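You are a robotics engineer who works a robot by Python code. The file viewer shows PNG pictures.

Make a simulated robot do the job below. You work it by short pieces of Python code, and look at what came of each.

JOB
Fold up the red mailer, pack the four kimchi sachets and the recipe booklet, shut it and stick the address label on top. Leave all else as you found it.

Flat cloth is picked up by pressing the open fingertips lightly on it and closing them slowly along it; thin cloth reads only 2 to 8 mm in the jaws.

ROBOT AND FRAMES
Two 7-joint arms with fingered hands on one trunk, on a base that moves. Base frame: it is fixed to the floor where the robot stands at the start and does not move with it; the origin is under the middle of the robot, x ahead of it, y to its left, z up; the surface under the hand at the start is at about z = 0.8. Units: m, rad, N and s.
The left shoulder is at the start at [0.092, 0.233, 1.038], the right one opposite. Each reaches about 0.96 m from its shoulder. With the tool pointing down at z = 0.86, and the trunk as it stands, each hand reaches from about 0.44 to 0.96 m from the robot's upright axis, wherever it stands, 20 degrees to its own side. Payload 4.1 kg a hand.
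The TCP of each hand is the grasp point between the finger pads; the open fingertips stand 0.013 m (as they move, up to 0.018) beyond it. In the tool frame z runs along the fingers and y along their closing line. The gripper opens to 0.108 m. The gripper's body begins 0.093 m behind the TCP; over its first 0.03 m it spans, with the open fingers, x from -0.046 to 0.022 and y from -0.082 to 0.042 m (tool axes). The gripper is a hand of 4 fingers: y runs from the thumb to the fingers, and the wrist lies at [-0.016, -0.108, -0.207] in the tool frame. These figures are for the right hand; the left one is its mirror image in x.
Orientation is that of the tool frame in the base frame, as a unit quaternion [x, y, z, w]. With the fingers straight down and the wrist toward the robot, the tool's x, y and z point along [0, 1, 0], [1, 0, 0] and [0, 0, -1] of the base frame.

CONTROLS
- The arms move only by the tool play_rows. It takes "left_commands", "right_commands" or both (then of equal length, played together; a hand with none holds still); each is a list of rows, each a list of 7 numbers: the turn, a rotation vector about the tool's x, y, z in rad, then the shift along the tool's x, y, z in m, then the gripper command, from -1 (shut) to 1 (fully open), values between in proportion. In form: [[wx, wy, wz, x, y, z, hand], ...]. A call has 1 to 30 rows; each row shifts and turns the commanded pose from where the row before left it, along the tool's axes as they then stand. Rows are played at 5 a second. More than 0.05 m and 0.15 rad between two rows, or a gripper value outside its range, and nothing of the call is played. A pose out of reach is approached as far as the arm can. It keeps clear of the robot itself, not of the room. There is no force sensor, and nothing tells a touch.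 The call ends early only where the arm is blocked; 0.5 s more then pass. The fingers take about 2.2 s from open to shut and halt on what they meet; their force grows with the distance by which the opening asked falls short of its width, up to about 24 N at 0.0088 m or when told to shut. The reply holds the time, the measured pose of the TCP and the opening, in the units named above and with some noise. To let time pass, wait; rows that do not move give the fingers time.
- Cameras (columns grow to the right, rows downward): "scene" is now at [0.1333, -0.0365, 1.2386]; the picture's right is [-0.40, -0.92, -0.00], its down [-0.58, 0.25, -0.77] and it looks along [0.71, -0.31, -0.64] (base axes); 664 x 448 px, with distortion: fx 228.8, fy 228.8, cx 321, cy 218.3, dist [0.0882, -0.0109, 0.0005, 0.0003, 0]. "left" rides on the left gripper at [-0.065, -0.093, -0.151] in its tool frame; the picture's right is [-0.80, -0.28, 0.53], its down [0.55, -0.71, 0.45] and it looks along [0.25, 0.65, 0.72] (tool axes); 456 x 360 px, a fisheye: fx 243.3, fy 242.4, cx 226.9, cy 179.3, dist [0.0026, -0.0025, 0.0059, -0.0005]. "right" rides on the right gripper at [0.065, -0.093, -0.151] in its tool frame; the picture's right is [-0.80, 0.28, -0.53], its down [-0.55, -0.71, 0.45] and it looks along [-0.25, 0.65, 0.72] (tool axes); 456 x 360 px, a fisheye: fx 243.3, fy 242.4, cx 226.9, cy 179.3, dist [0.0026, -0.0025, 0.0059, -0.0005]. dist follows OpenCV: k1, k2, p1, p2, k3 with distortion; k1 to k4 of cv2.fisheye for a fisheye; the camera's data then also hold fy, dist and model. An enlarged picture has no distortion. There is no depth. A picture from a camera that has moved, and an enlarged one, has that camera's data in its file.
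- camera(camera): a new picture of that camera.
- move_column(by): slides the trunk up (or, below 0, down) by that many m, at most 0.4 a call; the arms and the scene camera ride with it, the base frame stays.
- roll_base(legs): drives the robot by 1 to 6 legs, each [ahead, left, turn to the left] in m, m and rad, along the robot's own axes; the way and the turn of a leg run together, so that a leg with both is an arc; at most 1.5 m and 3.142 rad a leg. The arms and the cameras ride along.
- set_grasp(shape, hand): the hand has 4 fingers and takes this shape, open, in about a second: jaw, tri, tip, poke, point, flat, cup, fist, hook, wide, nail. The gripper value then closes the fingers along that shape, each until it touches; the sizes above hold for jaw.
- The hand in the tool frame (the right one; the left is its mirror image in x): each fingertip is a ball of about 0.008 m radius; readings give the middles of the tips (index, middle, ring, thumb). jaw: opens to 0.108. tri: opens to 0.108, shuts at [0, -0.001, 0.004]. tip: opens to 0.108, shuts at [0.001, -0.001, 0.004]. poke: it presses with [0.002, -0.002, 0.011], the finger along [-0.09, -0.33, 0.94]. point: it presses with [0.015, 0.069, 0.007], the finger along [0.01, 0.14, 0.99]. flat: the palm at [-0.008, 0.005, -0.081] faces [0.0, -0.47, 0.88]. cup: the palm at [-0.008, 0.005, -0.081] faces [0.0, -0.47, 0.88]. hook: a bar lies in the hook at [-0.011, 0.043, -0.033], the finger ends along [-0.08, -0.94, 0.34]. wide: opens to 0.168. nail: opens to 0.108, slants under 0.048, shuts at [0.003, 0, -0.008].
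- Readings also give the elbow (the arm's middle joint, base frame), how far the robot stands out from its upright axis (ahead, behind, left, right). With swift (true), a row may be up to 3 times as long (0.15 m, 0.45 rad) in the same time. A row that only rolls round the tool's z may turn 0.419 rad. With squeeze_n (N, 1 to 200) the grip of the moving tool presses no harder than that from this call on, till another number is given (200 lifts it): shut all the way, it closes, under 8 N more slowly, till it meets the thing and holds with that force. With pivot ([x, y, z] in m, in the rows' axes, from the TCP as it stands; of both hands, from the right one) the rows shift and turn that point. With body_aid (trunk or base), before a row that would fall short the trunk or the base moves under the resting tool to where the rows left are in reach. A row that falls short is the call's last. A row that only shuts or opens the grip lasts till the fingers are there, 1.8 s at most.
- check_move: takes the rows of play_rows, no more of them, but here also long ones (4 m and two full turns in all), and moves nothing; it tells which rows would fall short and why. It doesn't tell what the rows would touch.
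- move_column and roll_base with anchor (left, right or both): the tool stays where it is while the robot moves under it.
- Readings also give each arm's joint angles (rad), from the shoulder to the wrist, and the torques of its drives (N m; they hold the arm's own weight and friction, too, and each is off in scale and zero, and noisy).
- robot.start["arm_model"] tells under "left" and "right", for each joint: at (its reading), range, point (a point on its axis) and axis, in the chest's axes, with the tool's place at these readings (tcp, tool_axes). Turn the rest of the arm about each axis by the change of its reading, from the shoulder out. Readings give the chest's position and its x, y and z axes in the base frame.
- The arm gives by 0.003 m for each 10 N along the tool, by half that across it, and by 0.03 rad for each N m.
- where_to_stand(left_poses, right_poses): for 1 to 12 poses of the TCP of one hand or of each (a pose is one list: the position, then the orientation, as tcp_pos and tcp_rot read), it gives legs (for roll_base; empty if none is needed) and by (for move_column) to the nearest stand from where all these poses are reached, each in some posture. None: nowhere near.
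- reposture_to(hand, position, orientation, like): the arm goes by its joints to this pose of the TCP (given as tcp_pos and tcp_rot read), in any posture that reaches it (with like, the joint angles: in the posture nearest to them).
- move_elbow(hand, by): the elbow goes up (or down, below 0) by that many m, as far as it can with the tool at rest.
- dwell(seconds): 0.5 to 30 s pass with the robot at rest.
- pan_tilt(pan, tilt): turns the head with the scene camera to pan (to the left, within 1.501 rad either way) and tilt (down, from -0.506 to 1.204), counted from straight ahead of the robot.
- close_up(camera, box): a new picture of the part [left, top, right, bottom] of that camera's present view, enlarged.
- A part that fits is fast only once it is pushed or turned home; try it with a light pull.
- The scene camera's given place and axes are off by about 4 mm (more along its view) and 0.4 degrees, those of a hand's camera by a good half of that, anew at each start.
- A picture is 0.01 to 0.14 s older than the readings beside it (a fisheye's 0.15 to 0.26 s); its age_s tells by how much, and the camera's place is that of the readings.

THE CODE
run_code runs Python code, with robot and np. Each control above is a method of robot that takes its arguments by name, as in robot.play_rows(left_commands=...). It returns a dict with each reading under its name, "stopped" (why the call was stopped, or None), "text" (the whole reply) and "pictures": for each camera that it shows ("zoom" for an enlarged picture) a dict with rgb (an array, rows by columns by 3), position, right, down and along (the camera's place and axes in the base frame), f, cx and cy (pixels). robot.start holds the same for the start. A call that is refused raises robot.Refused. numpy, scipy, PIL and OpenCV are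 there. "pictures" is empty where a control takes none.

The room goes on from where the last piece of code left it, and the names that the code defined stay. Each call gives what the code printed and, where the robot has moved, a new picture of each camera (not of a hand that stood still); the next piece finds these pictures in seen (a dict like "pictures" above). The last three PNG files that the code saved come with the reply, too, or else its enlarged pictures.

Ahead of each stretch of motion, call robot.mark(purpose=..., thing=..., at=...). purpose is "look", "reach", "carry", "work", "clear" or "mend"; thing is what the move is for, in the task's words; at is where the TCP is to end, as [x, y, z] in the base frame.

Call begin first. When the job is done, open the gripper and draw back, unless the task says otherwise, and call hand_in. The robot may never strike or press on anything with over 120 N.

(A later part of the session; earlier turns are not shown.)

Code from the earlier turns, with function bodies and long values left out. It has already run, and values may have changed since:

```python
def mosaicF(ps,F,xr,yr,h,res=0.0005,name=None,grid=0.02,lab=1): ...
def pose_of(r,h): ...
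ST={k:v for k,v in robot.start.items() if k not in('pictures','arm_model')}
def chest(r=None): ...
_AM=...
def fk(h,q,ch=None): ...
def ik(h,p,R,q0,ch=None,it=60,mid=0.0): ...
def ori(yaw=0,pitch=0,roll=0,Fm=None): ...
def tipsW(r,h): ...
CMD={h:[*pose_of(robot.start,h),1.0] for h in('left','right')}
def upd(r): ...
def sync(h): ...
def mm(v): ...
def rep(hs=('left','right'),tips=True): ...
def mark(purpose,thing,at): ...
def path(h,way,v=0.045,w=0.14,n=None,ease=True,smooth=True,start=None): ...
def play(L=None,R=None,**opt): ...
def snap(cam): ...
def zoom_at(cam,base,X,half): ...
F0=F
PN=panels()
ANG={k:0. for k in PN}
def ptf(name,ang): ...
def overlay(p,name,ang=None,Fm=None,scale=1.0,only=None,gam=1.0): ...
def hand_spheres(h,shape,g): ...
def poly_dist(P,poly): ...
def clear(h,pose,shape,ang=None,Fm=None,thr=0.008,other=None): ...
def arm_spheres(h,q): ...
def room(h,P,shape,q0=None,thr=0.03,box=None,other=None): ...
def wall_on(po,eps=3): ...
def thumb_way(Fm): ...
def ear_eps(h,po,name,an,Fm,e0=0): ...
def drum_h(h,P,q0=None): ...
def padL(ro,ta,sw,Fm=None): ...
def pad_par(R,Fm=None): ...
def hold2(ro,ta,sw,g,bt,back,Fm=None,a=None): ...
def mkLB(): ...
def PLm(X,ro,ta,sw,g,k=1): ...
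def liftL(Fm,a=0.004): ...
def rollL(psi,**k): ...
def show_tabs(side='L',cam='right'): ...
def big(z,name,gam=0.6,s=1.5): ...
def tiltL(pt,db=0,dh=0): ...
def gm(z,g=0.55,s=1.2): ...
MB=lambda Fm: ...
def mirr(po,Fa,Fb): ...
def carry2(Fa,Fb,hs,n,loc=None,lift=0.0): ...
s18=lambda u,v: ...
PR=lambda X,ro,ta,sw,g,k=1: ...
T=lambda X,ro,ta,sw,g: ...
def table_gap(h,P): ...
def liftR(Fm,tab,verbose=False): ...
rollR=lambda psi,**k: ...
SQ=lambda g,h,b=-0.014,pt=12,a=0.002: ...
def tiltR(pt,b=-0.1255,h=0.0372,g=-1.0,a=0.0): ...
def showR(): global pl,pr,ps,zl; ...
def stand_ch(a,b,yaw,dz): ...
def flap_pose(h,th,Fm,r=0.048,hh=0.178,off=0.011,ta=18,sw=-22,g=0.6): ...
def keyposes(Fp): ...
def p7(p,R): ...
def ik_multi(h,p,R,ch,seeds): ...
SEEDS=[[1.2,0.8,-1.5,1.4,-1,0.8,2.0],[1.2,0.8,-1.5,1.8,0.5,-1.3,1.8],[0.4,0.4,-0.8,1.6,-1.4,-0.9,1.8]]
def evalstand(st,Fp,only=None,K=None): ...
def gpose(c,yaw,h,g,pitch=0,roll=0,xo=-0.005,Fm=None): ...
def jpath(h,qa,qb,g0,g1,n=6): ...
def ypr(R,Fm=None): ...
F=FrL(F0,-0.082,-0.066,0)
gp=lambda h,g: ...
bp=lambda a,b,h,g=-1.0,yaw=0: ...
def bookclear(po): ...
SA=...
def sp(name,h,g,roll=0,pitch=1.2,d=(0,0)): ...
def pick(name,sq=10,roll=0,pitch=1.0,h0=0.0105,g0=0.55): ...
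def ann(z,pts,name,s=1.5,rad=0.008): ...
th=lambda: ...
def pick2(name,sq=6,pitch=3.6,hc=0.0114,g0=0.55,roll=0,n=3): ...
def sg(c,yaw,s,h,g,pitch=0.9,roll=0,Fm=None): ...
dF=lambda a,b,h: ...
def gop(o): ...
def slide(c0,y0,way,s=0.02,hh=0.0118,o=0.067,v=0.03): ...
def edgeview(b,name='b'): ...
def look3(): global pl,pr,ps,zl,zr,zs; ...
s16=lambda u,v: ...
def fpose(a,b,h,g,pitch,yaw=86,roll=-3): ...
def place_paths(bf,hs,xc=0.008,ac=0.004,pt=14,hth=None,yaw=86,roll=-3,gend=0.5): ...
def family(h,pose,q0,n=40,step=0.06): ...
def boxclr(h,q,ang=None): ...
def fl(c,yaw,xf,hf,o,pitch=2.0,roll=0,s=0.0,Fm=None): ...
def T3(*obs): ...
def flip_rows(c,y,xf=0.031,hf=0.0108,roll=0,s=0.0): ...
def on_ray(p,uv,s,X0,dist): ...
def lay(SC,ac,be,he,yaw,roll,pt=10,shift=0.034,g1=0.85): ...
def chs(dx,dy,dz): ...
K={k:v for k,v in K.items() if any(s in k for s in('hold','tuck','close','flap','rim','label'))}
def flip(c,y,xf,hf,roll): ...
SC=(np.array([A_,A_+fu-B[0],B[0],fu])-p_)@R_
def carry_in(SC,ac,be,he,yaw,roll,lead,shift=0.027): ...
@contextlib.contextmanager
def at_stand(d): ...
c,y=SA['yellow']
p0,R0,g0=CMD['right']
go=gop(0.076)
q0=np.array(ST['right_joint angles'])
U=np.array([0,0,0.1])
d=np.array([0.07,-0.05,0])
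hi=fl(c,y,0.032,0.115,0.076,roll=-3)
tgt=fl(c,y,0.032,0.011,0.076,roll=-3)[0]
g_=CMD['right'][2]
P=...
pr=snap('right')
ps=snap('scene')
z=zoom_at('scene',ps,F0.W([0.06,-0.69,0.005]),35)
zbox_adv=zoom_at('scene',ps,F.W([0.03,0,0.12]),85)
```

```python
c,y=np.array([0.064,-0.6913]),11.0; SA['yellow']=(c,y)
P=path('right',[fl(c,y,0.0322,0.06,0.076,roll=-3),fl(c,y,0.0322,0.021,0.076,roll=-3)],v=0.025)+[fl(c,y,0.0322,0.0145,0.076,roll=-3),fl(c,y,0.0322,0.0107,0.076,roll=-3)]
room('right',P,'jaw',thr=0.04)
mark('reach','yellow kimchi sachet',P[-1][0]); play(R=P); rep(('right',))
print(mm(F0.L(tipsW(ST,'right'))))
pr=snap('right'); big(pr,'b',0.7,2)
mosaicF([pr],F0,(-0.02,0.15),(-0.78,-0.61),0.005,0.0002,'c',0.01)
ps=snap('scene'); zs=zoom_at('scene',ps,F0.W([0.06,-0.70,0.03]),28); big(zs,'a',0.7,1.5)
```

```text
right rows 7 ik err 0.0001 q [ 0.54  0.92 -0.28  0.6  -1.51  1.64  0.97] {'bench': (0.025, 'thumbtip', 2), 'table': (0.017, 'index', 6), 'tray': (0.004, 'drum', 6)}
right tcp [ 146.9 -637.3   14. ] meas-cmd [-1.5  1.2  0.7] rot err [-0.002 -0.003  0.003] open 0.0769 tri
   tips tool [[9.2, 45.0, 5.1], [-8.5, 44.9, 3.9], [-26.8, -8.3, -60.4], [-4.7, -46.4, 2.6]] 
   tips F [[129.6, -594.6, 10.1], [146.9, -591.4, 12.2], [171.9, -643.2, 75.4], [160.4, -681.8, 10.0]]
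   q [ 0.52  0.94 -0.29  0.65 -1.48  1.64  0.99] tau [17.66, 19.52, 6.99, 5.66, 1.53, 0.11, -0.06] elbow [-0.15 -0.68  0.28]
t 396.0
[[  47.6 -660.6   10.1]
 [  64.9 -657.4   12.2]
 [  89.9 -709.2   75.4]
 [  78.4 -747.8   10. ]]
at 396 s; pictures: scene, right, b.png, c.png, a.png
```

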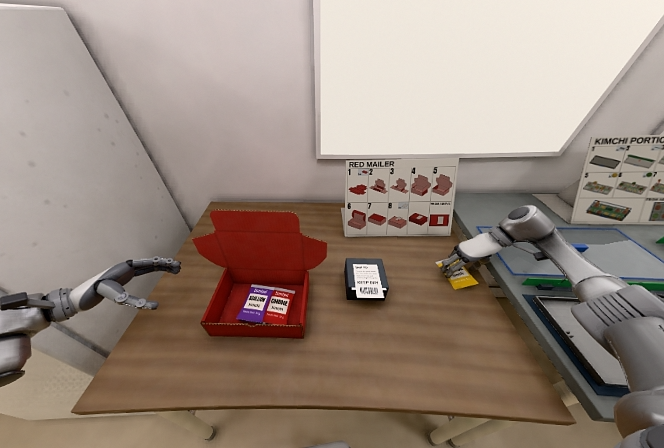

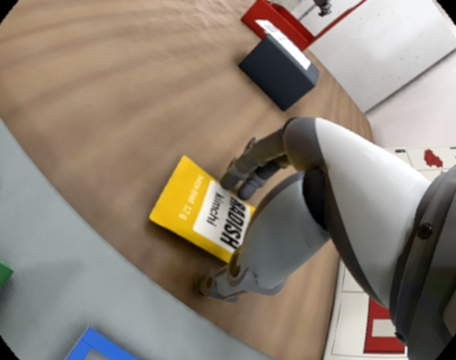

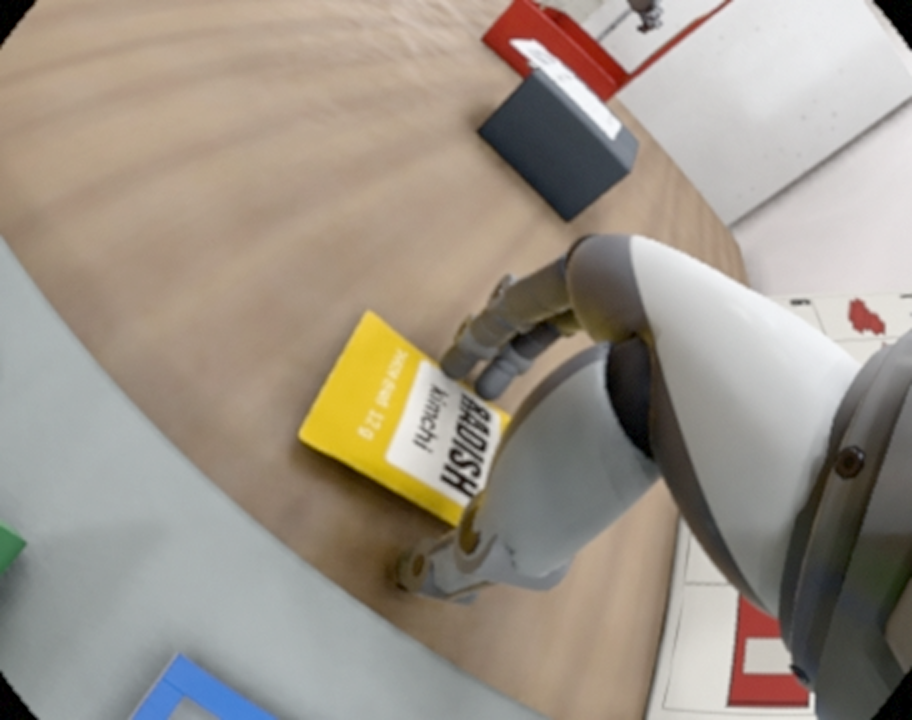

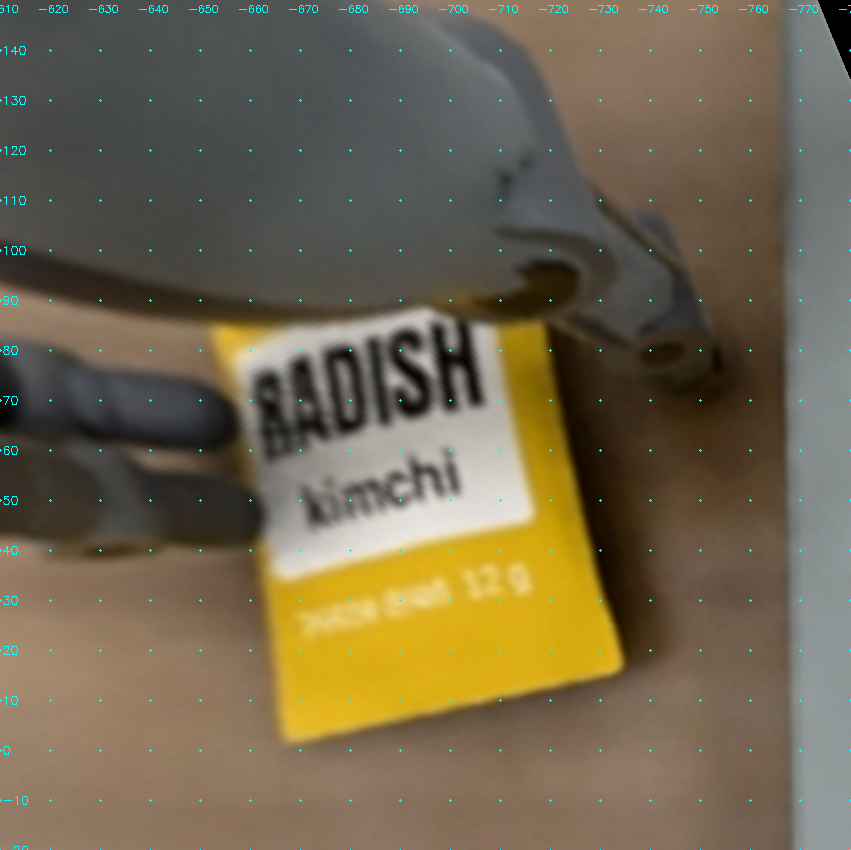

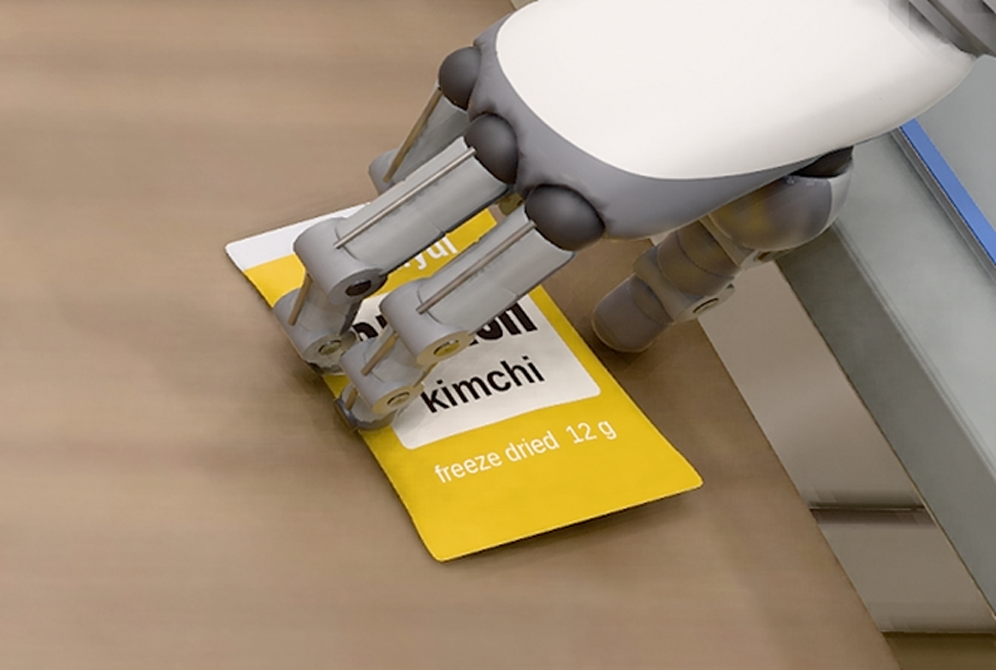

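```python
flip(c,y,0.0322,0.0107,-3)
pr=snap('right'); big(pr,'b',0.7,2)
ps=snap('scene'); zs=zoom_at('scene',ps,F0.W([0.06,-0.69,0.04]),28); big(zs,'a',0.7,1.5)
```

```text
0.0467 397.7 [[9.3, 31.3, 4.3], [-10.1, 31.5, 3.0], [-27.4, -7.0, -64.6], [-2.2, -25.2, 2.2]]
0.0155 400.6 [[8.6, 15.3, 4.0], [-9.0, 15.2, 3.2], [-27.3, -5.3, -70.6], [0.9, -9.1, 1.1]]
at 401 s; pictures: scene, right, b.png, a.png
```

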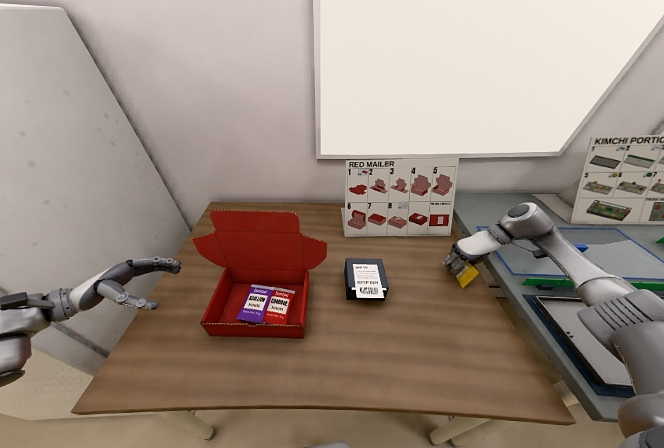

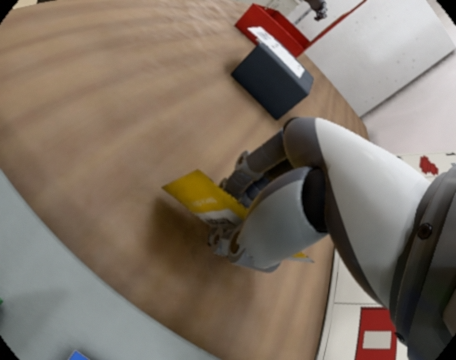

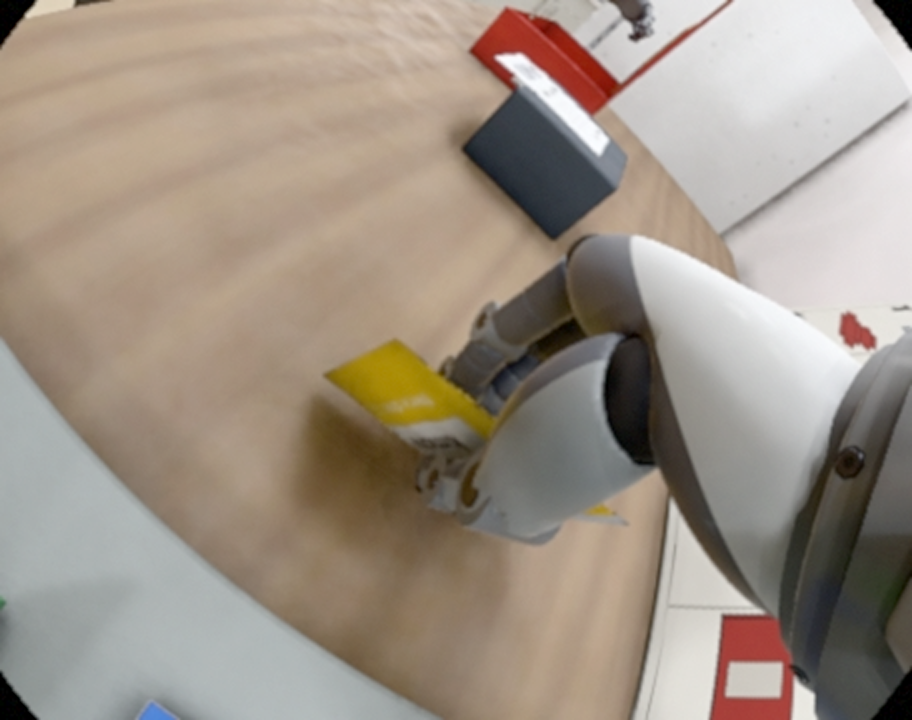

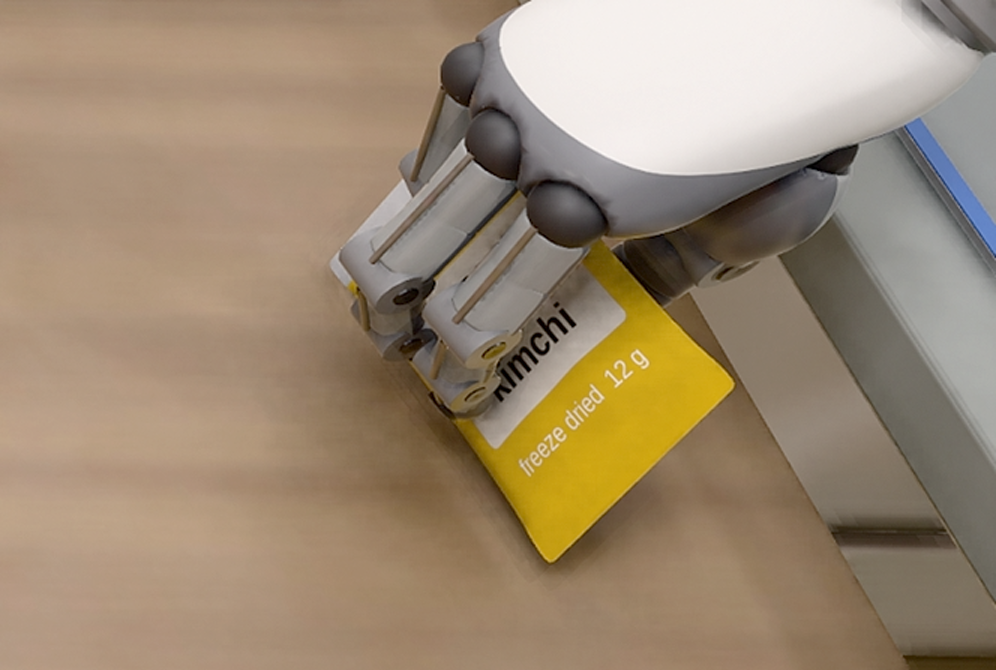

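```python
pr=snap('right'); big(pr,'b',0.7,2)
ps=snap('scene'); zs=zoom_at('scene',ps,F0.W([0.06,-0.69,0.04]),28); big(zs,'a',0.7,1.5)
cp,cR=chest()
K2={k:v for k,v in K.items() if 'yellow' not in k and 'purple' not in k}
for d in ((-0.072,0.052,0),(-0.11,0.052,0),(-0.11,0.01,0),(-0.14,0.03,0)):
    print(d); ch=chs(*d)
    print('   ',' | '.join('%s %.2f%s'%(k,r[3],'!' if r[1]>0.002 else '') for k,(h,p,R) in K2.items() for r in [ik_multi(h,p,R,ch,SEEDS)]))
```

```text
(-0.072, 0.052, 0)
    R hold 0.52 | L hold 0.58 | L tuck 0.84 | L close0 0.68 | L close1 0.24 | L flap0 0.89 | L flap150 0.60 | R flap0 0.45 | R flap150 0.39 | R rim 0.79 | R label 0.65 | R label2 0.50 | R box 0.82
(-0.11, 0.052, 0)
    R hold 0.59 | L hold 0.73 | L tuck 0.89 | L close0 0.73 | L close1 0.31 | L flap0 0.83 | L flap150 0.72 | R flap0 0.55 | R flap150 0.49 | R rim 0.92 | R label 0.72 | R label2 0.52 | R box 0.77
(-0.11, 0.01, 0)
    R hold 0.61 | L hold 0.68 | L tuck 0.91 | L close0 0.75 | L close1 0.28 | L flap0 0.79 | L flap150 0.77 | R flap0 0.55 | R flap150 0.53 | R rim 0.93 | R label 0.71 | R label2 0.43 | R box 0.79
(-0.14, 0.03, 0)
    R hold 0.66 | L hold 0.80 | L tuck 0.88 | L close0 0.74 | L close1 0.36 | L flap0 0.76 | L flap150 0.85 | R flap0 0.64 | R flap150 0.59 | R rim 1.03 | R label 0.75 | R label2 0.49 | R box 0.74
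at 401 s; pictures: b.png, a.png
```

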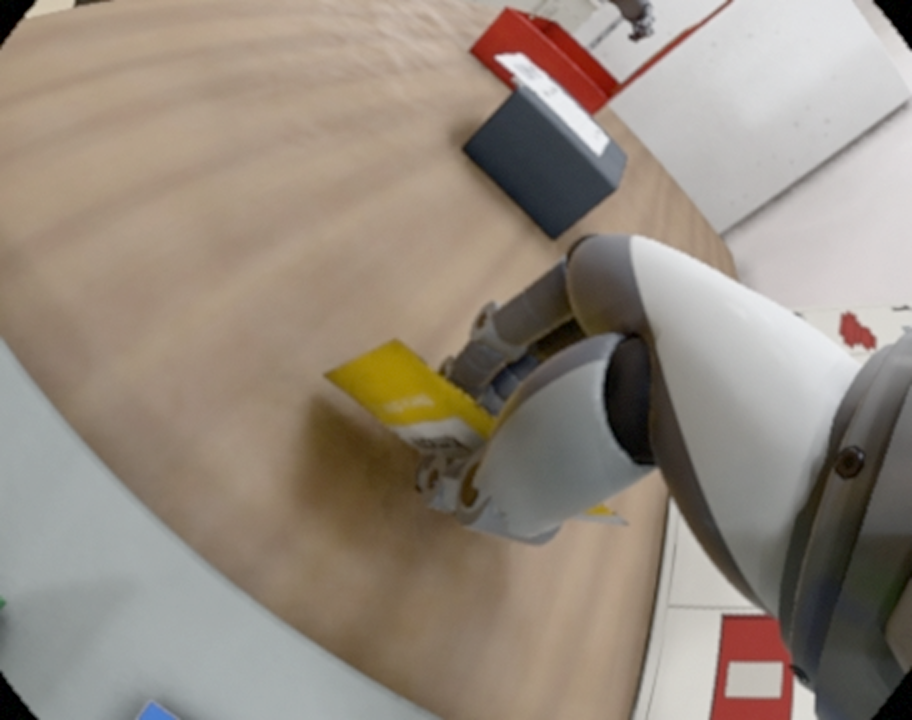

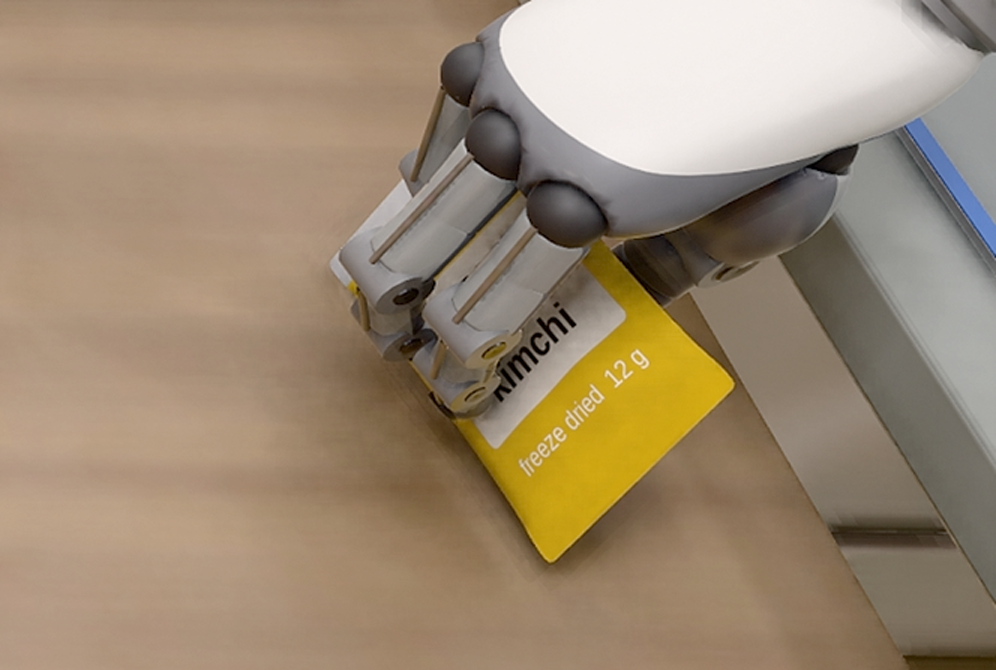

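```python
p_,R_=pose_of(ST,'right')
A=T3((zs,(549,563),1.5),(pr,(324,375),2)); B=T3((zs,(735,385),1.5),(pr,(396,339),2)); print(A[1],B[1],mm(F0.L(A[0])),mm(F0.L(B[0])),np.linalg.norm(A[0]-B[0]))
Fu=on_ray(pr,(629,524),2,B[0],0.110); fu=min(Fu,key=lambda x:abs(x[2]-B[0][2]))
SC=(np.array([A[0],A[0]+fu-B[0],B[0],fu])-p_)@R_; print(mm(SC))
p0,R0,_=CMD['right']
P=[(p0+dF(0,0,0.0004*i),R0,-1.0) for i in (1,2,3,4)]
P+=path('right',[(p0+dF(0,0.002,0.02),R0,-1.0),(p0+dF(-0.03,0.05,0.095),ori(97,4,-4),-1.0)],v=0.035,start=P[-1])
mark('carry','yellow kimchi sachet',F.W([0.003,-0.02,0.05])); play(R=P); print(ST['right_opening'],mm(ST['right_fingertips']).tolist())
if ST['right_opening']>0.004:
    upd(robot.roll_base(legs=[[-0.12,0.04,0.0]],anchor='left')); print(ST['stopped'],ST['robot x, y, heading'])
    sync('right'); CMD['right'][2]=-1.0; rep(tips=False)
pr=snap('right'); big(pr,'b',0.7,2)
```

```text
[0.0006, 0.0006] [0.001, 0.001] [   6.4 -689.1   10.3] [  15.1 -713.5   79.2] 0.07354672700692201
[[ 55.3  13.1  13.7]
 [-53.6  13.9  29.1]
 [ 47.5  -8.7 -56.1]
 [-61.4  -8.  -40.7]]
0.0157 [[8.6, 15.3, 4.0], [-9.5, 13.9, 3.2], [-27.3, -5.3, -70.6], [0.9, -9.1, 1.1]]
None [-0.0321, -0.208, 0.005]
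left tcp [-27.2 206.3 174.5] meas-cmd [ 0.5 -1.4  0.2] rot err [ 0.003 -0.001 -0.002] open 0.0890 jaw
   q [ 0.99  1.32 -1.72  1.61  0.7   0.65  1.89] tau [16.78, 11.36, 6.63, 1.13, -0.17, 1.01, -0.09] elbow [-0.42  0.43  0.44]
right tcp [ -11.2 -552.2  121.4] meas-cmd [0. 0. 0.] rot err [0. 0. 0.] open 0.0156 tri
   q [ 0.34  1.04 -0.14  1.21 -1.38  1.61  1.45] tau [15.73, 19.69, 9.26, 5.12, 1.77, -0.11, -0.05] elbow [-0.33 -0.7   0.29]
t 406.6
at 407 s; pictures: scene, right, b.png
```

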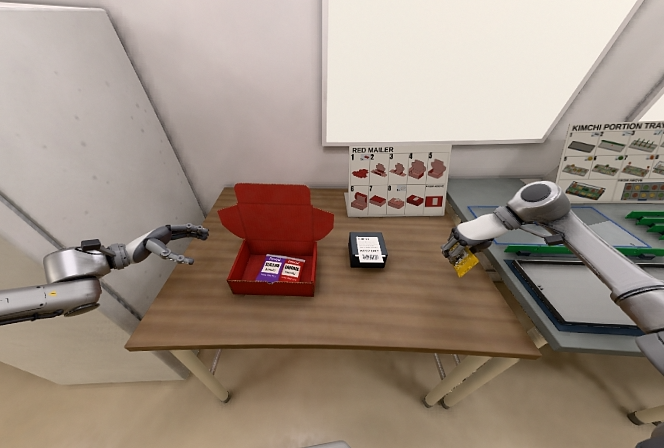

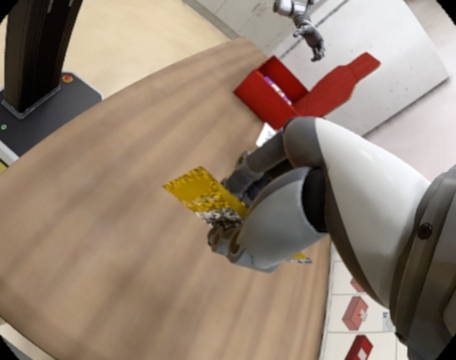

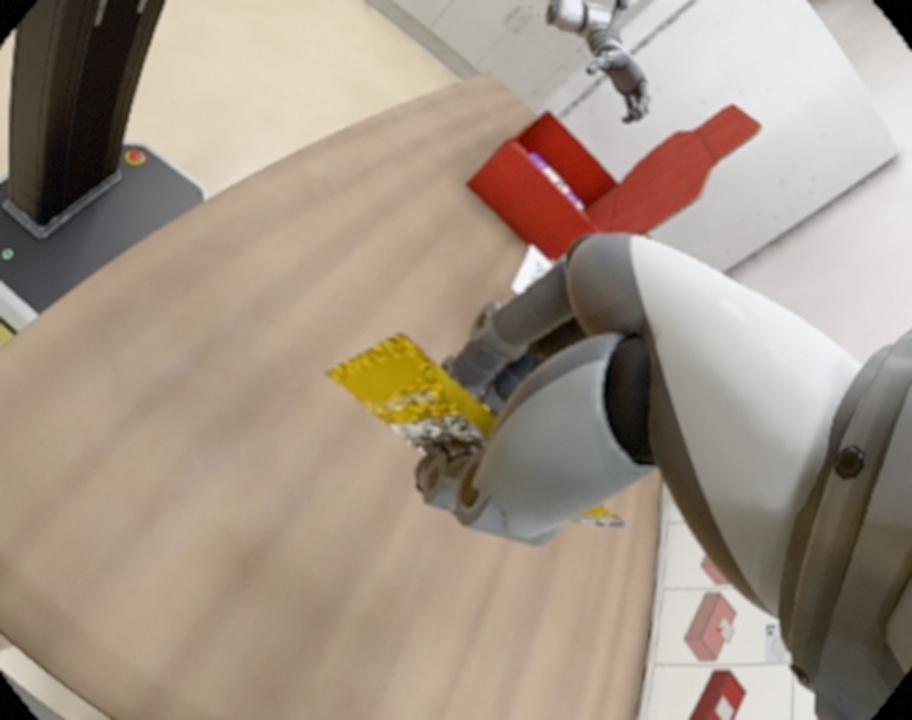

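```python
lead=[(F.W([-0.025,-0.33,0.137]),ori(90,6,-6),-1.0)]
P,pre,rel=carry_in(SC,0.004,-0.004,0.026,82,-11,lead,shift=0.027)
for x in P: print(mm(F.L(x[0])),mm(F.L(x[0]+SC@x[1].T)).round().tolist(),clear('right',x,'jaw',thr=0.015))
print(mm(F.L(rel[-1][0])))
ps=snap('scene'); z=zoom_at('scene',ps,F.W([0.03,0,0.12]),75); overlay(z,'a',ANG,F,1.5)
```

```text
right rows 24 ik err 0.0001 q [ 0.7   0.35 -0.63  1.41 -2.22  1.09  2.48] {}
(0.03, 'drum', 'dustR') ['thumbtip-earFR 10', 'thumbtip-earBR 12', 'thumbtip-innerR 7']
[ -13.3 -530.7  123.7] [[-69.0, -523.0, 107.0], [40.0, -509.0, 100.0], [-63.0, -549.0, 175.0], [46.0, -535.0, 168.0]] []
[ -16.9 -491.6  127.7] [[-72.0, -482.0, 111.0], [37.0, -471.0, 104.0], [-67.0, -509.0, 179.0], [42.0, -498.0, 172.0]] []
[ -20.1 -452.5  131.3] [[-75.0, -442.0, 114.0], [35.0, -432.0, 108.0], [-71.0, -469.0, 182.0], [38.0, -460.0, 176.0]] []
[ -22.6 -413.3  134.2] [[-77.0, -402.0, 117.0], [33.0, -394.0, 112.0], [-74.0, -430.0, 185.0], [35.0, -422.0, 180.0]] []
[ -24.3 -374.1  136.2] [[-78.0, -361.0, 118.0], [31.0, -356.0, 114.0], [-77.0, -390.0, 186.0], [33.0, -385.0, 182.0]] []
[ -25.  -334.9  137. ] [[-79.0, -321.0, 119.0], [31.0, -318.0, 115.0], [-78.0, -350.0, 187.0], [32.0, -347.0, 183.0]] []
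[ -24.9 -295.3  137. ] [[-78.0, -280.0, 119.0], [32.0, -279.0, 116.0], [-78.0, -310.0, 186.0], [32.0, -308.0, 183.0]] []
[ -24.7 -255.   136.9] [[-78.0, -239.0, 118.0], [32.0, -239.0, 116.0], [-79.0, -269.0, 185.0], [31.0, -269.0, 184.0]] []
[ -24.3 -214.6  136.6] [[-77.0, -198.0, 118.0], [33.0, -200.0, 117.0], [-79.0, -228.0, 185.0], [31.0, -230.0, 184.0]] []
[ -23.6 -174.6  136.3] [[-76.0, -157.0, 117.0], [34.0, -160.0, 117.0], [-79.0, -187.0, 184.0], [31.0, -191.0, 184.0]] []
[ -22.6 -135.7  135.8] [[-74.0, -117.0, 116.0], [36.0, -122.0, 117.0], [-79.0, -148.0, 183.0], [31.0, -153.0, 184.0]] []
[-21.4 -98.3 135.2] [[-73.0, -79.0, 115.0], [37.0, -86.0, 117.0], [-78.0, -110.0, 182.0], [32.0, -116.0, 183.0]] []
[-14.4 -60.4 126.7] [[-65.0, -40.0, 106.0], [45.0, -49.0, 110.0], [-72.0, -71.0, 172.0], [38.0, -80.0, 176.0]] []
[ -3.8 -31.4 103.4] [[-53.0, -9.0, 82.0], [56.0, -21.0, 88.0], [-63.0, -42.0, 147.0], [46.0, -54.0, 153.0]] []
[ -1.1 -20.4  65.3] [[-51.0, 2.0, 44.0], [59.0, -10.0, 50.0], [-60.0, -31.0, 109.0], [49.0, -43.0, 115.0]] []
[ -1.1 -20.4  47.5] [[-51.0, 2.0, 26.0], [59.0, -10.0, 32.0], [-60.0, -31.0, 91.0], [49.0, -43.0, 97.0]] []
[ -1.1 -47.4  45.5]
at 407 s; pictures: a.png
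```

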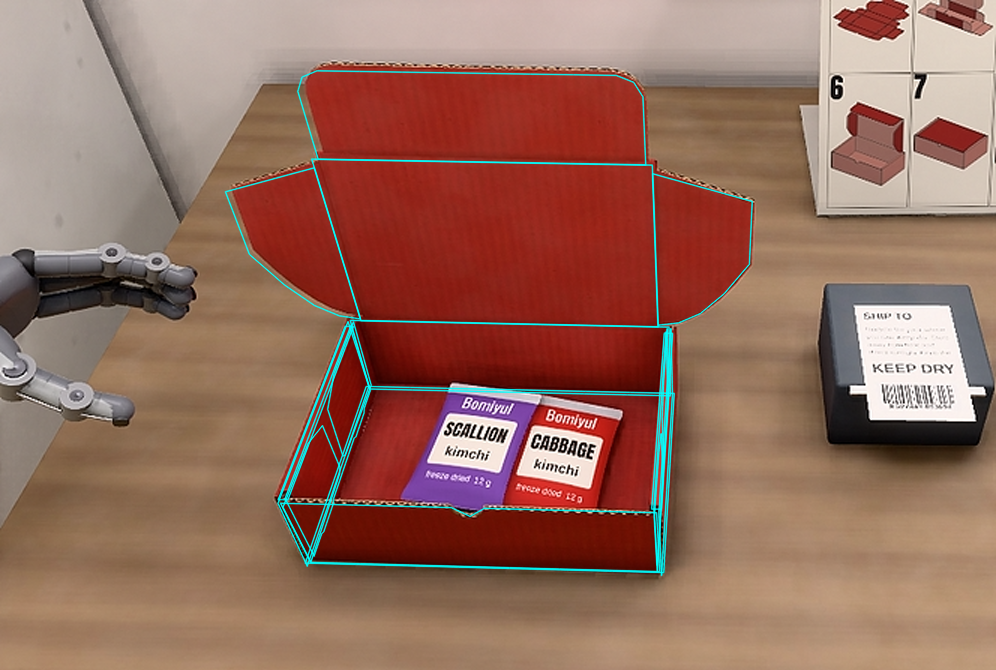

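```python
P,pre,rel=carry_in(SC,0.006,-0.002,0.027,82,-11,lead,shift=0.025)
mark('carry','yellow kimchi sachet',pre[-1][0]); play(R=P); rep(('right',),tips=False); print(ST['right_opening'])
err=(pose_of(ST,'right')[0]-CMD['right'][0])@F.R
if ST['right_opening']>0.004 and np.abs(err).max()<0.007:
    rel2=[rel[0]]+[(p-F.R@np.array([0,err[1],0])*min(1,i/3),R,g) for i,(p,R,g) in enumerate(rel[1:],1)]
    mark('clear','yellow kimchi sachet',rel2[-1][0]); play(R=rel2,squeeze_n=200); rep(('right',))
pl=snap('left'); big(zoom_at('left',pl,F.W([0,0.0,0.03]),60),'b',0.8,1.5)
ps=snap('scene'); big(zoom_at('scene',ps,F.W([0,0,0.04]),55),'a',0.7,1.5)
```

```text
right rows 24 ik err 0.0001 q [ 0.71  0.34 -0.63  1.39 -2.22  1.09  2.48] {}
(0.028, 'drum', 'dustR') ['thumbtip-innerR 11']
right tcp [  0.6 -20.8  49.4] meas-cmd [-0.3 -2.3  0.9] rot err [0.003 0.001 0.   ] open 0.0156 tri
   q [ 0.65  0.31 -0.59  1.39 -2.15  0.98  2.38] tau [21.02, 1.28, 7.7, 8.49, 1.55, -0.92, -0.07] elbow [-0.23 -0.43  0.18]
t 411.1
0.0156
right tcp [  1.  -42.4  47.4] meas-cmd [ 0.1 -1.3  0.9] rot err [-0.004  0.005  0.   ] open 0.0698 tri
   tips tool [[9.3, 42.3, 3.9], [-9.2, 43.9, 3.9], [-27.1, -7.7, -59.6], [-4.6, -43.5, 2.8]] 
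   tips F [[-1.7, 0.8, 43.5], [16.5, -0.2, 47.0], [15.1, -54.5, 110.7], [0.3, -86.1, 43.8]]
   q [ 0.7   0.34 -0.62  1.41 -2.22  1.1   2.48] tau [21.19, 2.45, 8.04, 8.59, 1.5, -0.83, -0.07] elbow [-0.21 -0.44  0.2 ]
t 414.0
at 415 s; pictures: scene, right, b.png, a.png
```

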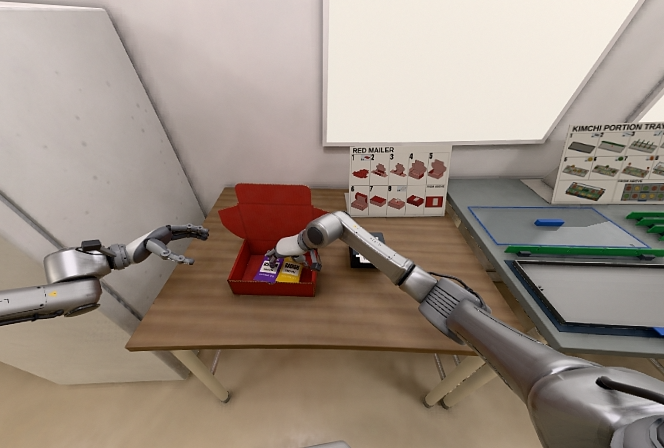

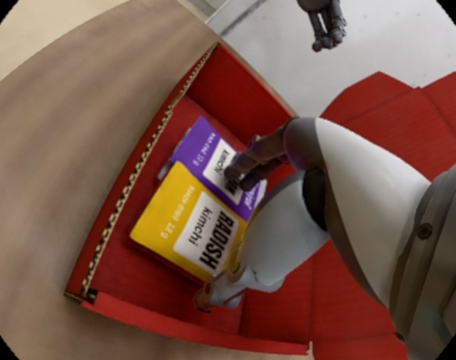

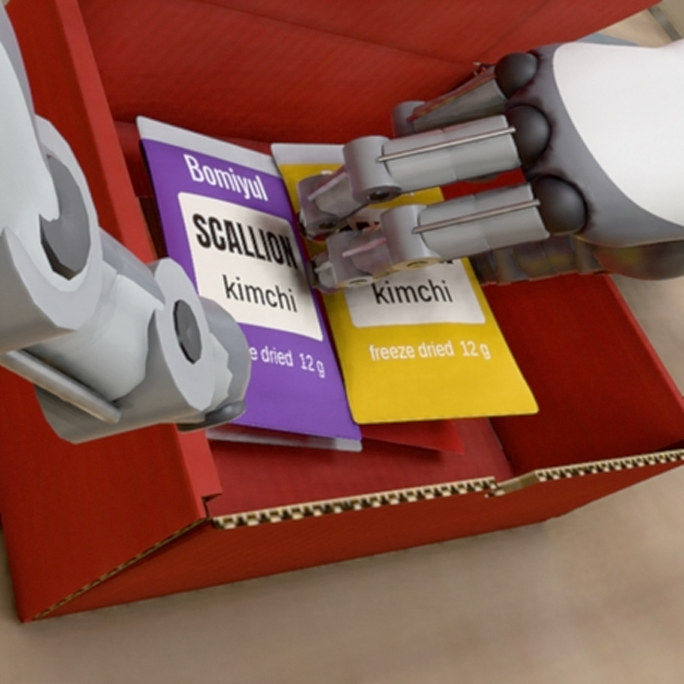

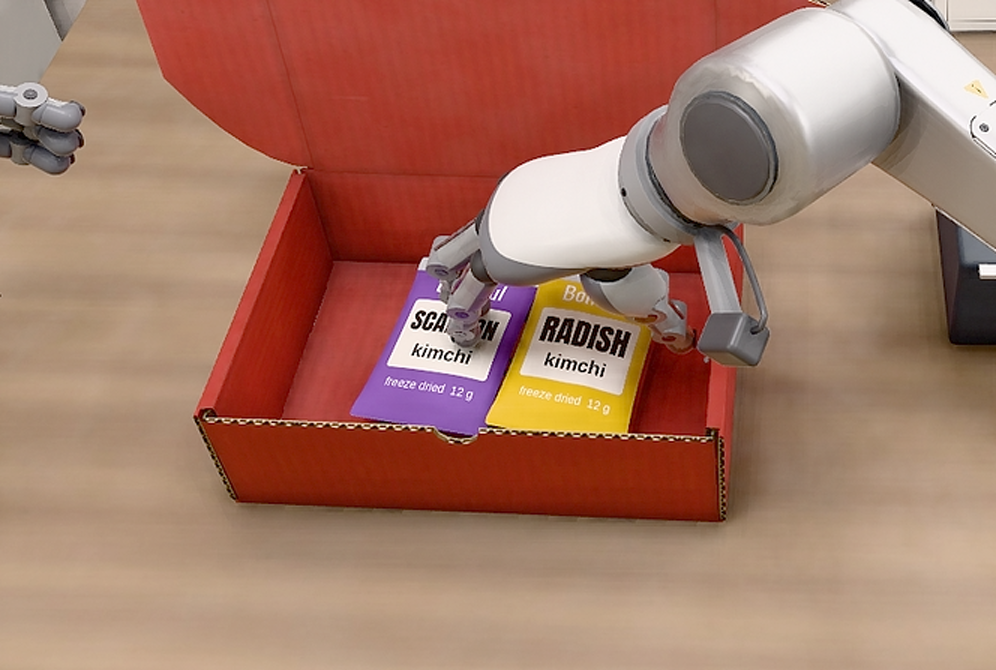

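```python
for k in ('lid','tuck','dustL','rimR','innerR','sideR','front'): print(k,PN[k][0],PN[k][1],PN[k][2],np.round(np.array(PN[k][3])*1000).tolist())
ch=chest()
for pt,ro,yw in ((20,0,0),(5,0,0),(5,20,0),(5,35,0),(5,50,0),(0,35,0),(10,35,0),(5,35,10)):
    R=ori(yw,pt,ro); X=F.W([0.075,0.075,0.28]); po=(X-R@np.array([0,0,0.003]),R,-0.93)
    q,e,P_,m=ik_multi('right',po[0],R,ch,SEEDS)
    print(pt,ro,yw,'m %.2f'%m,q.round(2),F.L(P_[3]).round(2),clear('right',po,'jaw',thr=0.006))
    print('      ',[(qq[[2,4,5,6]].round(1).tolist(),F.L(fk('right',qq)[2][3])[2].round(2)) for qq in family('right',po,q,step=0.15)[::4]])
ps=snap('scene'); pl=snap('left'); overlay(pl,'b',ANG,F,2)
```

```text
lid back (0.16, 0) (0, -1) [[160.0, -117.0], [320.0, -117.0], [320.0, 117.0], [160.0, 117.0]]
tuck lid (0.3195, 0) (0, -1) [[320.0, -112.0], [375.0, -112.0], [386.0, -107.0], [391.0, -96.0], [391.0, 96.0], [386.0, 107.0], [375.0, 112.0], [320.0, 112.0]]
dustL lid (0, 0.117) (1, 0) [[162.0, 117.0], [165.0, 133.0], [176.0, 150.0], [198.0, 168.0], [229.0, 186.0], [289.0, 186.0], [312.0, 117.0]]
rimR sideR (0, -0.207) (-1, 0) [[-79.0, -207.0], [-79.0, -214.0], [79.0, -214.0], [79.0, -207.0]]
innerR rimR (0, -0.2135) (-1, 0) [[-79.0, -214.0], [-76.0, -290.0], [-58.0, -290.0], [-55.0, -292.0], [-31.0, -292.0], [-28.0, -290.0], [28.0, -290.0], [31.0, -292.0], [55.0, -292.0], [58.0, -290.0], [76.0, -290.0], [79.0, -214.0]]
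sideR base (0, -0.1285) (-1, 0) [[-83.0, -128.0], [-83.0, -207.0], [83.0, -207.0], [83.0, -128.0]]
front base (-0.0813, 0) (0, 1) [[-81.0, -126.0], [-160.0, -126.0], [-160.0, -11.0], [-149.0, 0.0], [-160.0, 11.0], [-160.0, 126.0], [-81.0, 126.0]]
20 0 0 m 0.61 [ 1.8   0.27 -1.78  1.56  0.8  -1.4   2.07] [-0.12 -0.27  0.55] ['indextip-tuck -9']
       [([-2.5, 1.3, -0.7, 2.5], np.float64(0.68)), ([-2.3, 1.1, -1.0, 2.4], np.float64(0.66)), ([-1.9, 0.9, -1.3, 2.2], np.float64(0.59)), ([-1.6, 0.7, -1.5, 1.9], np.float64(0.5)), ([-1.3, 0.4, -1.7, 1.7], np.float64(0.4)), ([-1.0, 0.1, -1.7, 1.4], np.float64(0.32)), ([-0.7, -0.3, -1.7, 1.1], np.float64(0.27)), ([-0.5, -0.6, -1.5, 0.9], np.float64(0.25))]
5 0 0 m 0.67 [ 1.91  0.27 -1.82  1.46  1.19 -1.18  1.91] [-0.14 -0.26  0.59] ['indextip-tuck -9']
       [([-2.5, 1.9, -0.5, 1.9], np.float64(0.67)), ([-2.3, 1.6, -0.7, 2.0], np.float64(0.67)), ([-2.0, 1.3, -1.0, 2.0], np.float64(0.62)), ([-1.7, 1.1, -1.3, 1.8], np.float64(0.55)), ([-1.3, 0.8, -1.6, 1.6], np.float64(0.45)), ([-1.0, 0.5, -1.7, 1.4], np.float64(0.37)), ([-0.7, 0.1, -1.8, 1.1], np.float64(0.32)), ([-0.4, -0.3, -1.7, 0.9], np.float64(0.3))]
5 20 0 m 0.84 [ 1.65  0.44 -1.6   1.64  0.82 -1.14  2.11] [-0.1  -0.34  0.52] ['indextip-tuck -9']
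       [([-2.5, 0.9, -0.3, 2.9], np.float64(0.69)), ([-2.3, 1.0, -0.6, 2.6], np.float64(0.67)), ([-2.0, 0.9, -0.9, 2.4], np.float64(0.61)), ([-1.6, 0.8, -1.1, 2.1], np.float64(0.52)), ([-1.2, 0.6, -1.4, 1.9], np.float64(0.42)), ([-0.9, 0.4, -1.5, 1.6], np.float64(0.33)), ([-0.6, 0.1, -1.6, 1.3], np.float64(0.27)), ([-0.3, -0.2, -1.6, 1.0], np.float64(0.25))]
5 35 0 m 0.81 [ 1.36  0.48 -1.34  1.71  0.53 -1.12  2.13] [-0.1  -0.39  0.42] ['indextip-tuck -9']
       [([-2.2, 0.5, -0.6, 3.0], np.float64(0.63)), ([-1.9, 0.6, -0.8, 2.6], np.float64(0.56)), ([-1.5, 0.6, -1.0, 2.3], np.float64(0.47)), ([-1.2, 0.5, -1.2, 2.0], np.float64(0.37)), ([-0.8, 0.3, -1.4, 1.6], np.float64(0.28)), ([-0.5, 0.1, -1.4, 1.3], np.float64(0.23)), ([-0.2, -0.2, -1.4, 1.0], np.float64(0.22))]
5 50 0 m 0.79 [ 1.07  0.42 -1.09  1.72  0.29 -1.02  2.08] [-0.13 -0.41  0.31] ['indextip-tuck -9']
       [([-1.9, 0.2, -0.7, 3.0], np.float64(0.52)), ([-1.6, 0.3, -0.8, 2.7], np.float64(0.45)), ([-1.3, 0.3, -1.0, 2.3], np.float64(0.36)), ([-0.9, 0.3, -1.1, 1.9], np.float64(0.27)), ([-0.6, 0.2, -1.2, 1.5], np.float64(0.21)), ([-0.3, 0.0, -1.3, 1.1], np.float64(0.19))]
0 35 0 m 0.83 [ 1.43  0.51 -1.39  1.69  0.67 -1.02  2.11] [-0.1  -0.39  0.45] ['indextip-tuck -9']
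       [([-2.2, 0.5, -0.5, 3.0], np.float64(0.64)), ([-1.9, 0.7, -0.7, 2.6], np.float64(0.58)), ([-1.6, 0.7, -0.9, 2.3], np.float64(0.49)), ([-1.2, 0.6, -1.1, 2.0], np.float64(0.4)), ([-0.9, 0.5, -1.3, 1.7], np.float64(0.3)), ([-0.6, 0.2, -1.5, 1.3], np.float64(0.24)), ([-0.3, -0.0, -1.5, 1.0], np.float64(0.23))]
10 35 0 m 0.80 [ 1.31  0.44 -1.31  1.71  0.4  -1.21  2.14] [-0.11 -0.38  0.39] ['indextip-tuck -9']
       [([-2.2, 0.5, -0.8, 3.0], np.float64(0.62)), ([-1.8, 0.5, -0.9, 2.6], np.float64(0.55)), ([-1.5, 0.5, -1.1, 2.3], np.float64(0.45)), ([-1.1, 0.3, -1.3, 2.0], np.float64(0.34)), ([-0.8, 0.1, -1.4, 1.6], np.float64(0.26)), ([-0.5, -0.1, -1.4, 1.3], np.float64(0.21)), ([-0.3, -0.3, -1.4, 1.0], np.float64(0.21))]
5 35 10 m 0.82 [ 1.41  0.54 -1.42  1.69  0.62 -0.89  2.02] [-0.1  -0.41  0.44] ['indextip-tuck -9']
       [([-2.2, 0.3, -0.4, 3.0], np.float64(0.62)), ([-1.9, 0.5, -0.6, 2.5], np.float64(0.57)), ([-1.6, 0.6, -0.8, 2.2], np.float64(0.49)), ([-1.2, 0.6, -1.0, 1.9], np.float64(0.4)), ([-0.9, 0.5, -1.2, 1.5], np.float64(0.3)), ([-0.6, 0.3, -1.4, 1.2], np.float64(0.24)), ([-0.3, 0.1, -1.4, 0.9], np.float64(0.22))]
at 415 s; pictures: b.png
```

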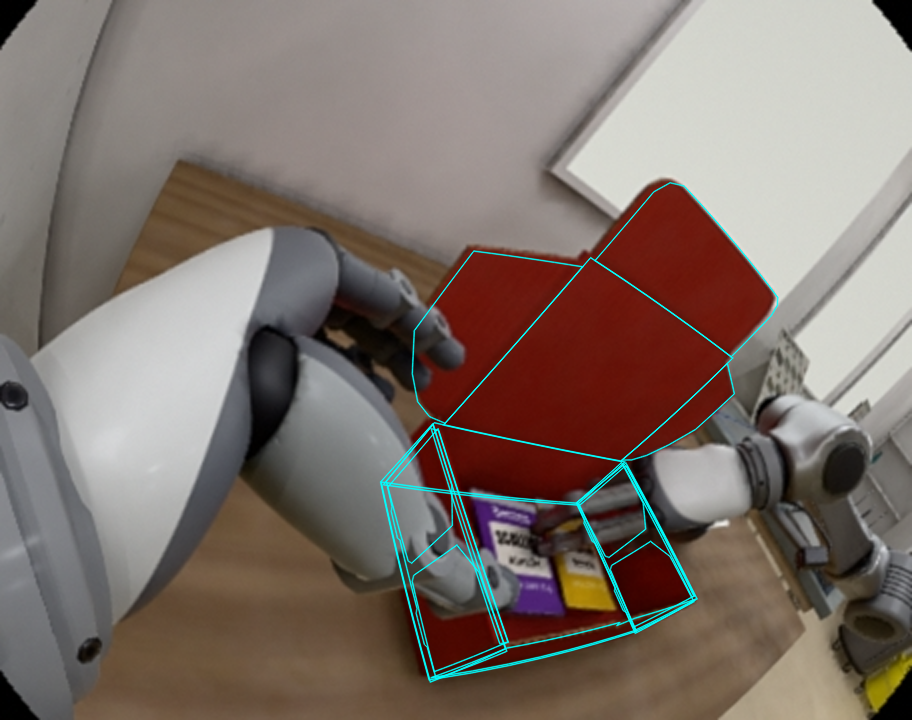

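```python
def track(h,P,q0):
    q=np.array(q0,float); Q=[]; em=0
    for p,R,g in P:
        q,e,_=ik(h,p,R,q,it=25); Q.append(q); em=max(em,e)
    Q=np.array(Q); rg=_AM[h]['rg']; m=np.minimum(Q-rg[:,0],rg[:,1]-Q).min(); dq=np.abs(np.diff(np.r_[[q0],Q],axis=0)).max()
    return Q,em,m,dq
def pathclr(h,P,Q,shape='jaw',ang=None):
    best=(9,)
    for n,((p,R,g),q) in enumerate(zip(P,Q)):
        C,r,tag=arm_spheres(h,q); C2,r2,t2=hand_spheres(h,shape,g); C=np.r_[C,p+C2@R.T]; r=np.r_[r,r2]; tag=tag+t2; Xb=F.L(C)
        for k in ('lid','tuck','dustL','dustR','rimR','rimL','front','sideR','sideL'):
            Rk,t=ptf(k,{**ANG,**(ang or {})}); Y=(Xb-t)@Rk; d=np.hypot(poly_dist(Y[:,:2],PN[k][3]),Y[:,2])-r; i=d.argmin()
            if d[i]<best[0]: best=(round(float(d[i]),3),tag[i],k,n)
    return best
q0=np.array(ST['right_joint angles']); p0,R0,g0=CMD['right']
Rh=ori(0,4,35)
up1=(p0+dF(-0.012,-0.012,0.10),R0,g0)
Pu=path('right',[(p0+dF(0,0.003,0.04),R0,g0),up1],v=0.04); Qu,_,_,_=track('right',Pu,q0); print(Qu[-1].round(2))
preh=(F.W([0.072,0.035,0.348]),Rh,0.0)
res=[]
for yw in (70,55,40):
  for pt in (10,25,40,55):
    for ro in (-20,0,20,40):
        way=[(F.W([-0.05,-0.06,0.25]),ori(yw,pt,ro),0.5),(F.W([-0.005,0.0,0.345]),ori(12,10,35),0.1),preh]
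        P=path('right',way,v=0.045,start=up1); Q,em,m,dq=track('right',P,Qu[-1])
        res.append((m-0.5*dq-10*em,yw,pt,ro,len(P),round(em,4),round(m,2),round(dq,2),Q[-1].round(1).tolist()))
for r in sorted(res,reverse=True)[:12]: print(r)
```

```text
[ 0.79  0.4  -0.57  1.59 -2.18  1.28  2.63]
(np.float64(-1.5960522105456036), 40, 25, 40, 16, np.float64(0.1543), np.float64(0.03), np.float64(0.17), [0.9, -0.4, 0.6, 1.5, -2.8, 1.4, 3.0])
(np.float64(-1.6009901648338905), 40, 25, 20, 14, np.float64(0.1543), np.float64(0.03), np.float64(0.18), [0.9, -0.4, 0.6, 1.5, -2.8, 1.4, 3.0])
(np.float64(-1.601269877234606), 40, 25, 0, 15, np.float64(0.1543), np.float64(0.03), np.float64(0.18), [0.9, -0.4, 0.6, 1.5, -2.8, 1.4, 3.0])
(np.float64(-1.603642692115145), 40, 40, 0, 16, np.float64(0.1543), np.float64(0.03), np.float64(0.18), [0.9, -0.4, 0.6, 1.5, -2.8, 1.4, 3.0])
(np.float64(-1.6037100905223078), 40, 40, -20, 18, np.float64(0.1543), np.float64(0.03), np.float64(0.18), [0.9, -0.4, 0.6, 1.5, -2.8, 1.4, 3.0])
(np.float64(-1.603972080126944), 70, 10, -20, 16, np.float64(0.1543), np.float64(0.03), np.float64(0.18), [0.9, -0.4, 0.6, 1.5, -2.8, 1.4, 3.0])
(np.float64(-1.6045082939260604), 55, 25, -20, 16, np.float64(0.1543), np.float64(0.03), np.float64(0.18), [0.9, -0.4, 0.6, 1.5, -2.8, 1.4, 3.0])
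(np.float64(-1.6046896465375668), 55, 55, -20, 20, np.float64(0.1543), np.float64(0.03), np.float64(0.18), [0.9, -0.4, 0.6, 1.5, -2.8, 1.4, 3.0])
(np.float64(-1.6049754056217802), 55, 25, 0, 14, np.float64(0.1543), np.float64(0.03), np.float64(0.18), [0.9, -0.4, 0.6, 1.5, -2.8, 1.4, 3.0])
(np.float64(-1.6060078602177095), 70, 25, -20, 16, np.float64(0.1543), np.float64(0.03), np.float64(0.19), [0.9, -0.4, 0.6, 1.5, -2.8, 1.4, 3.0])
(np.float64(-1.6065965954214174), 55, 40, -20, 17, np.float64(0.1543), np.float64(0.03), np.float64(0.19), [0.9, -0.4, 0.6, 1.5, -2.8, 1.4, 3.0])
(np.float64(-1.6071173159908398), 55, 10, 0, 14, np.float64(0.1543), np.float64(0.03), np.float64(0.19), [0.9, -0.4, 0.6, 1.5, -2.8, 1.4, 3.0])
at 415 s; pictures: none, as the robot has not moved
```

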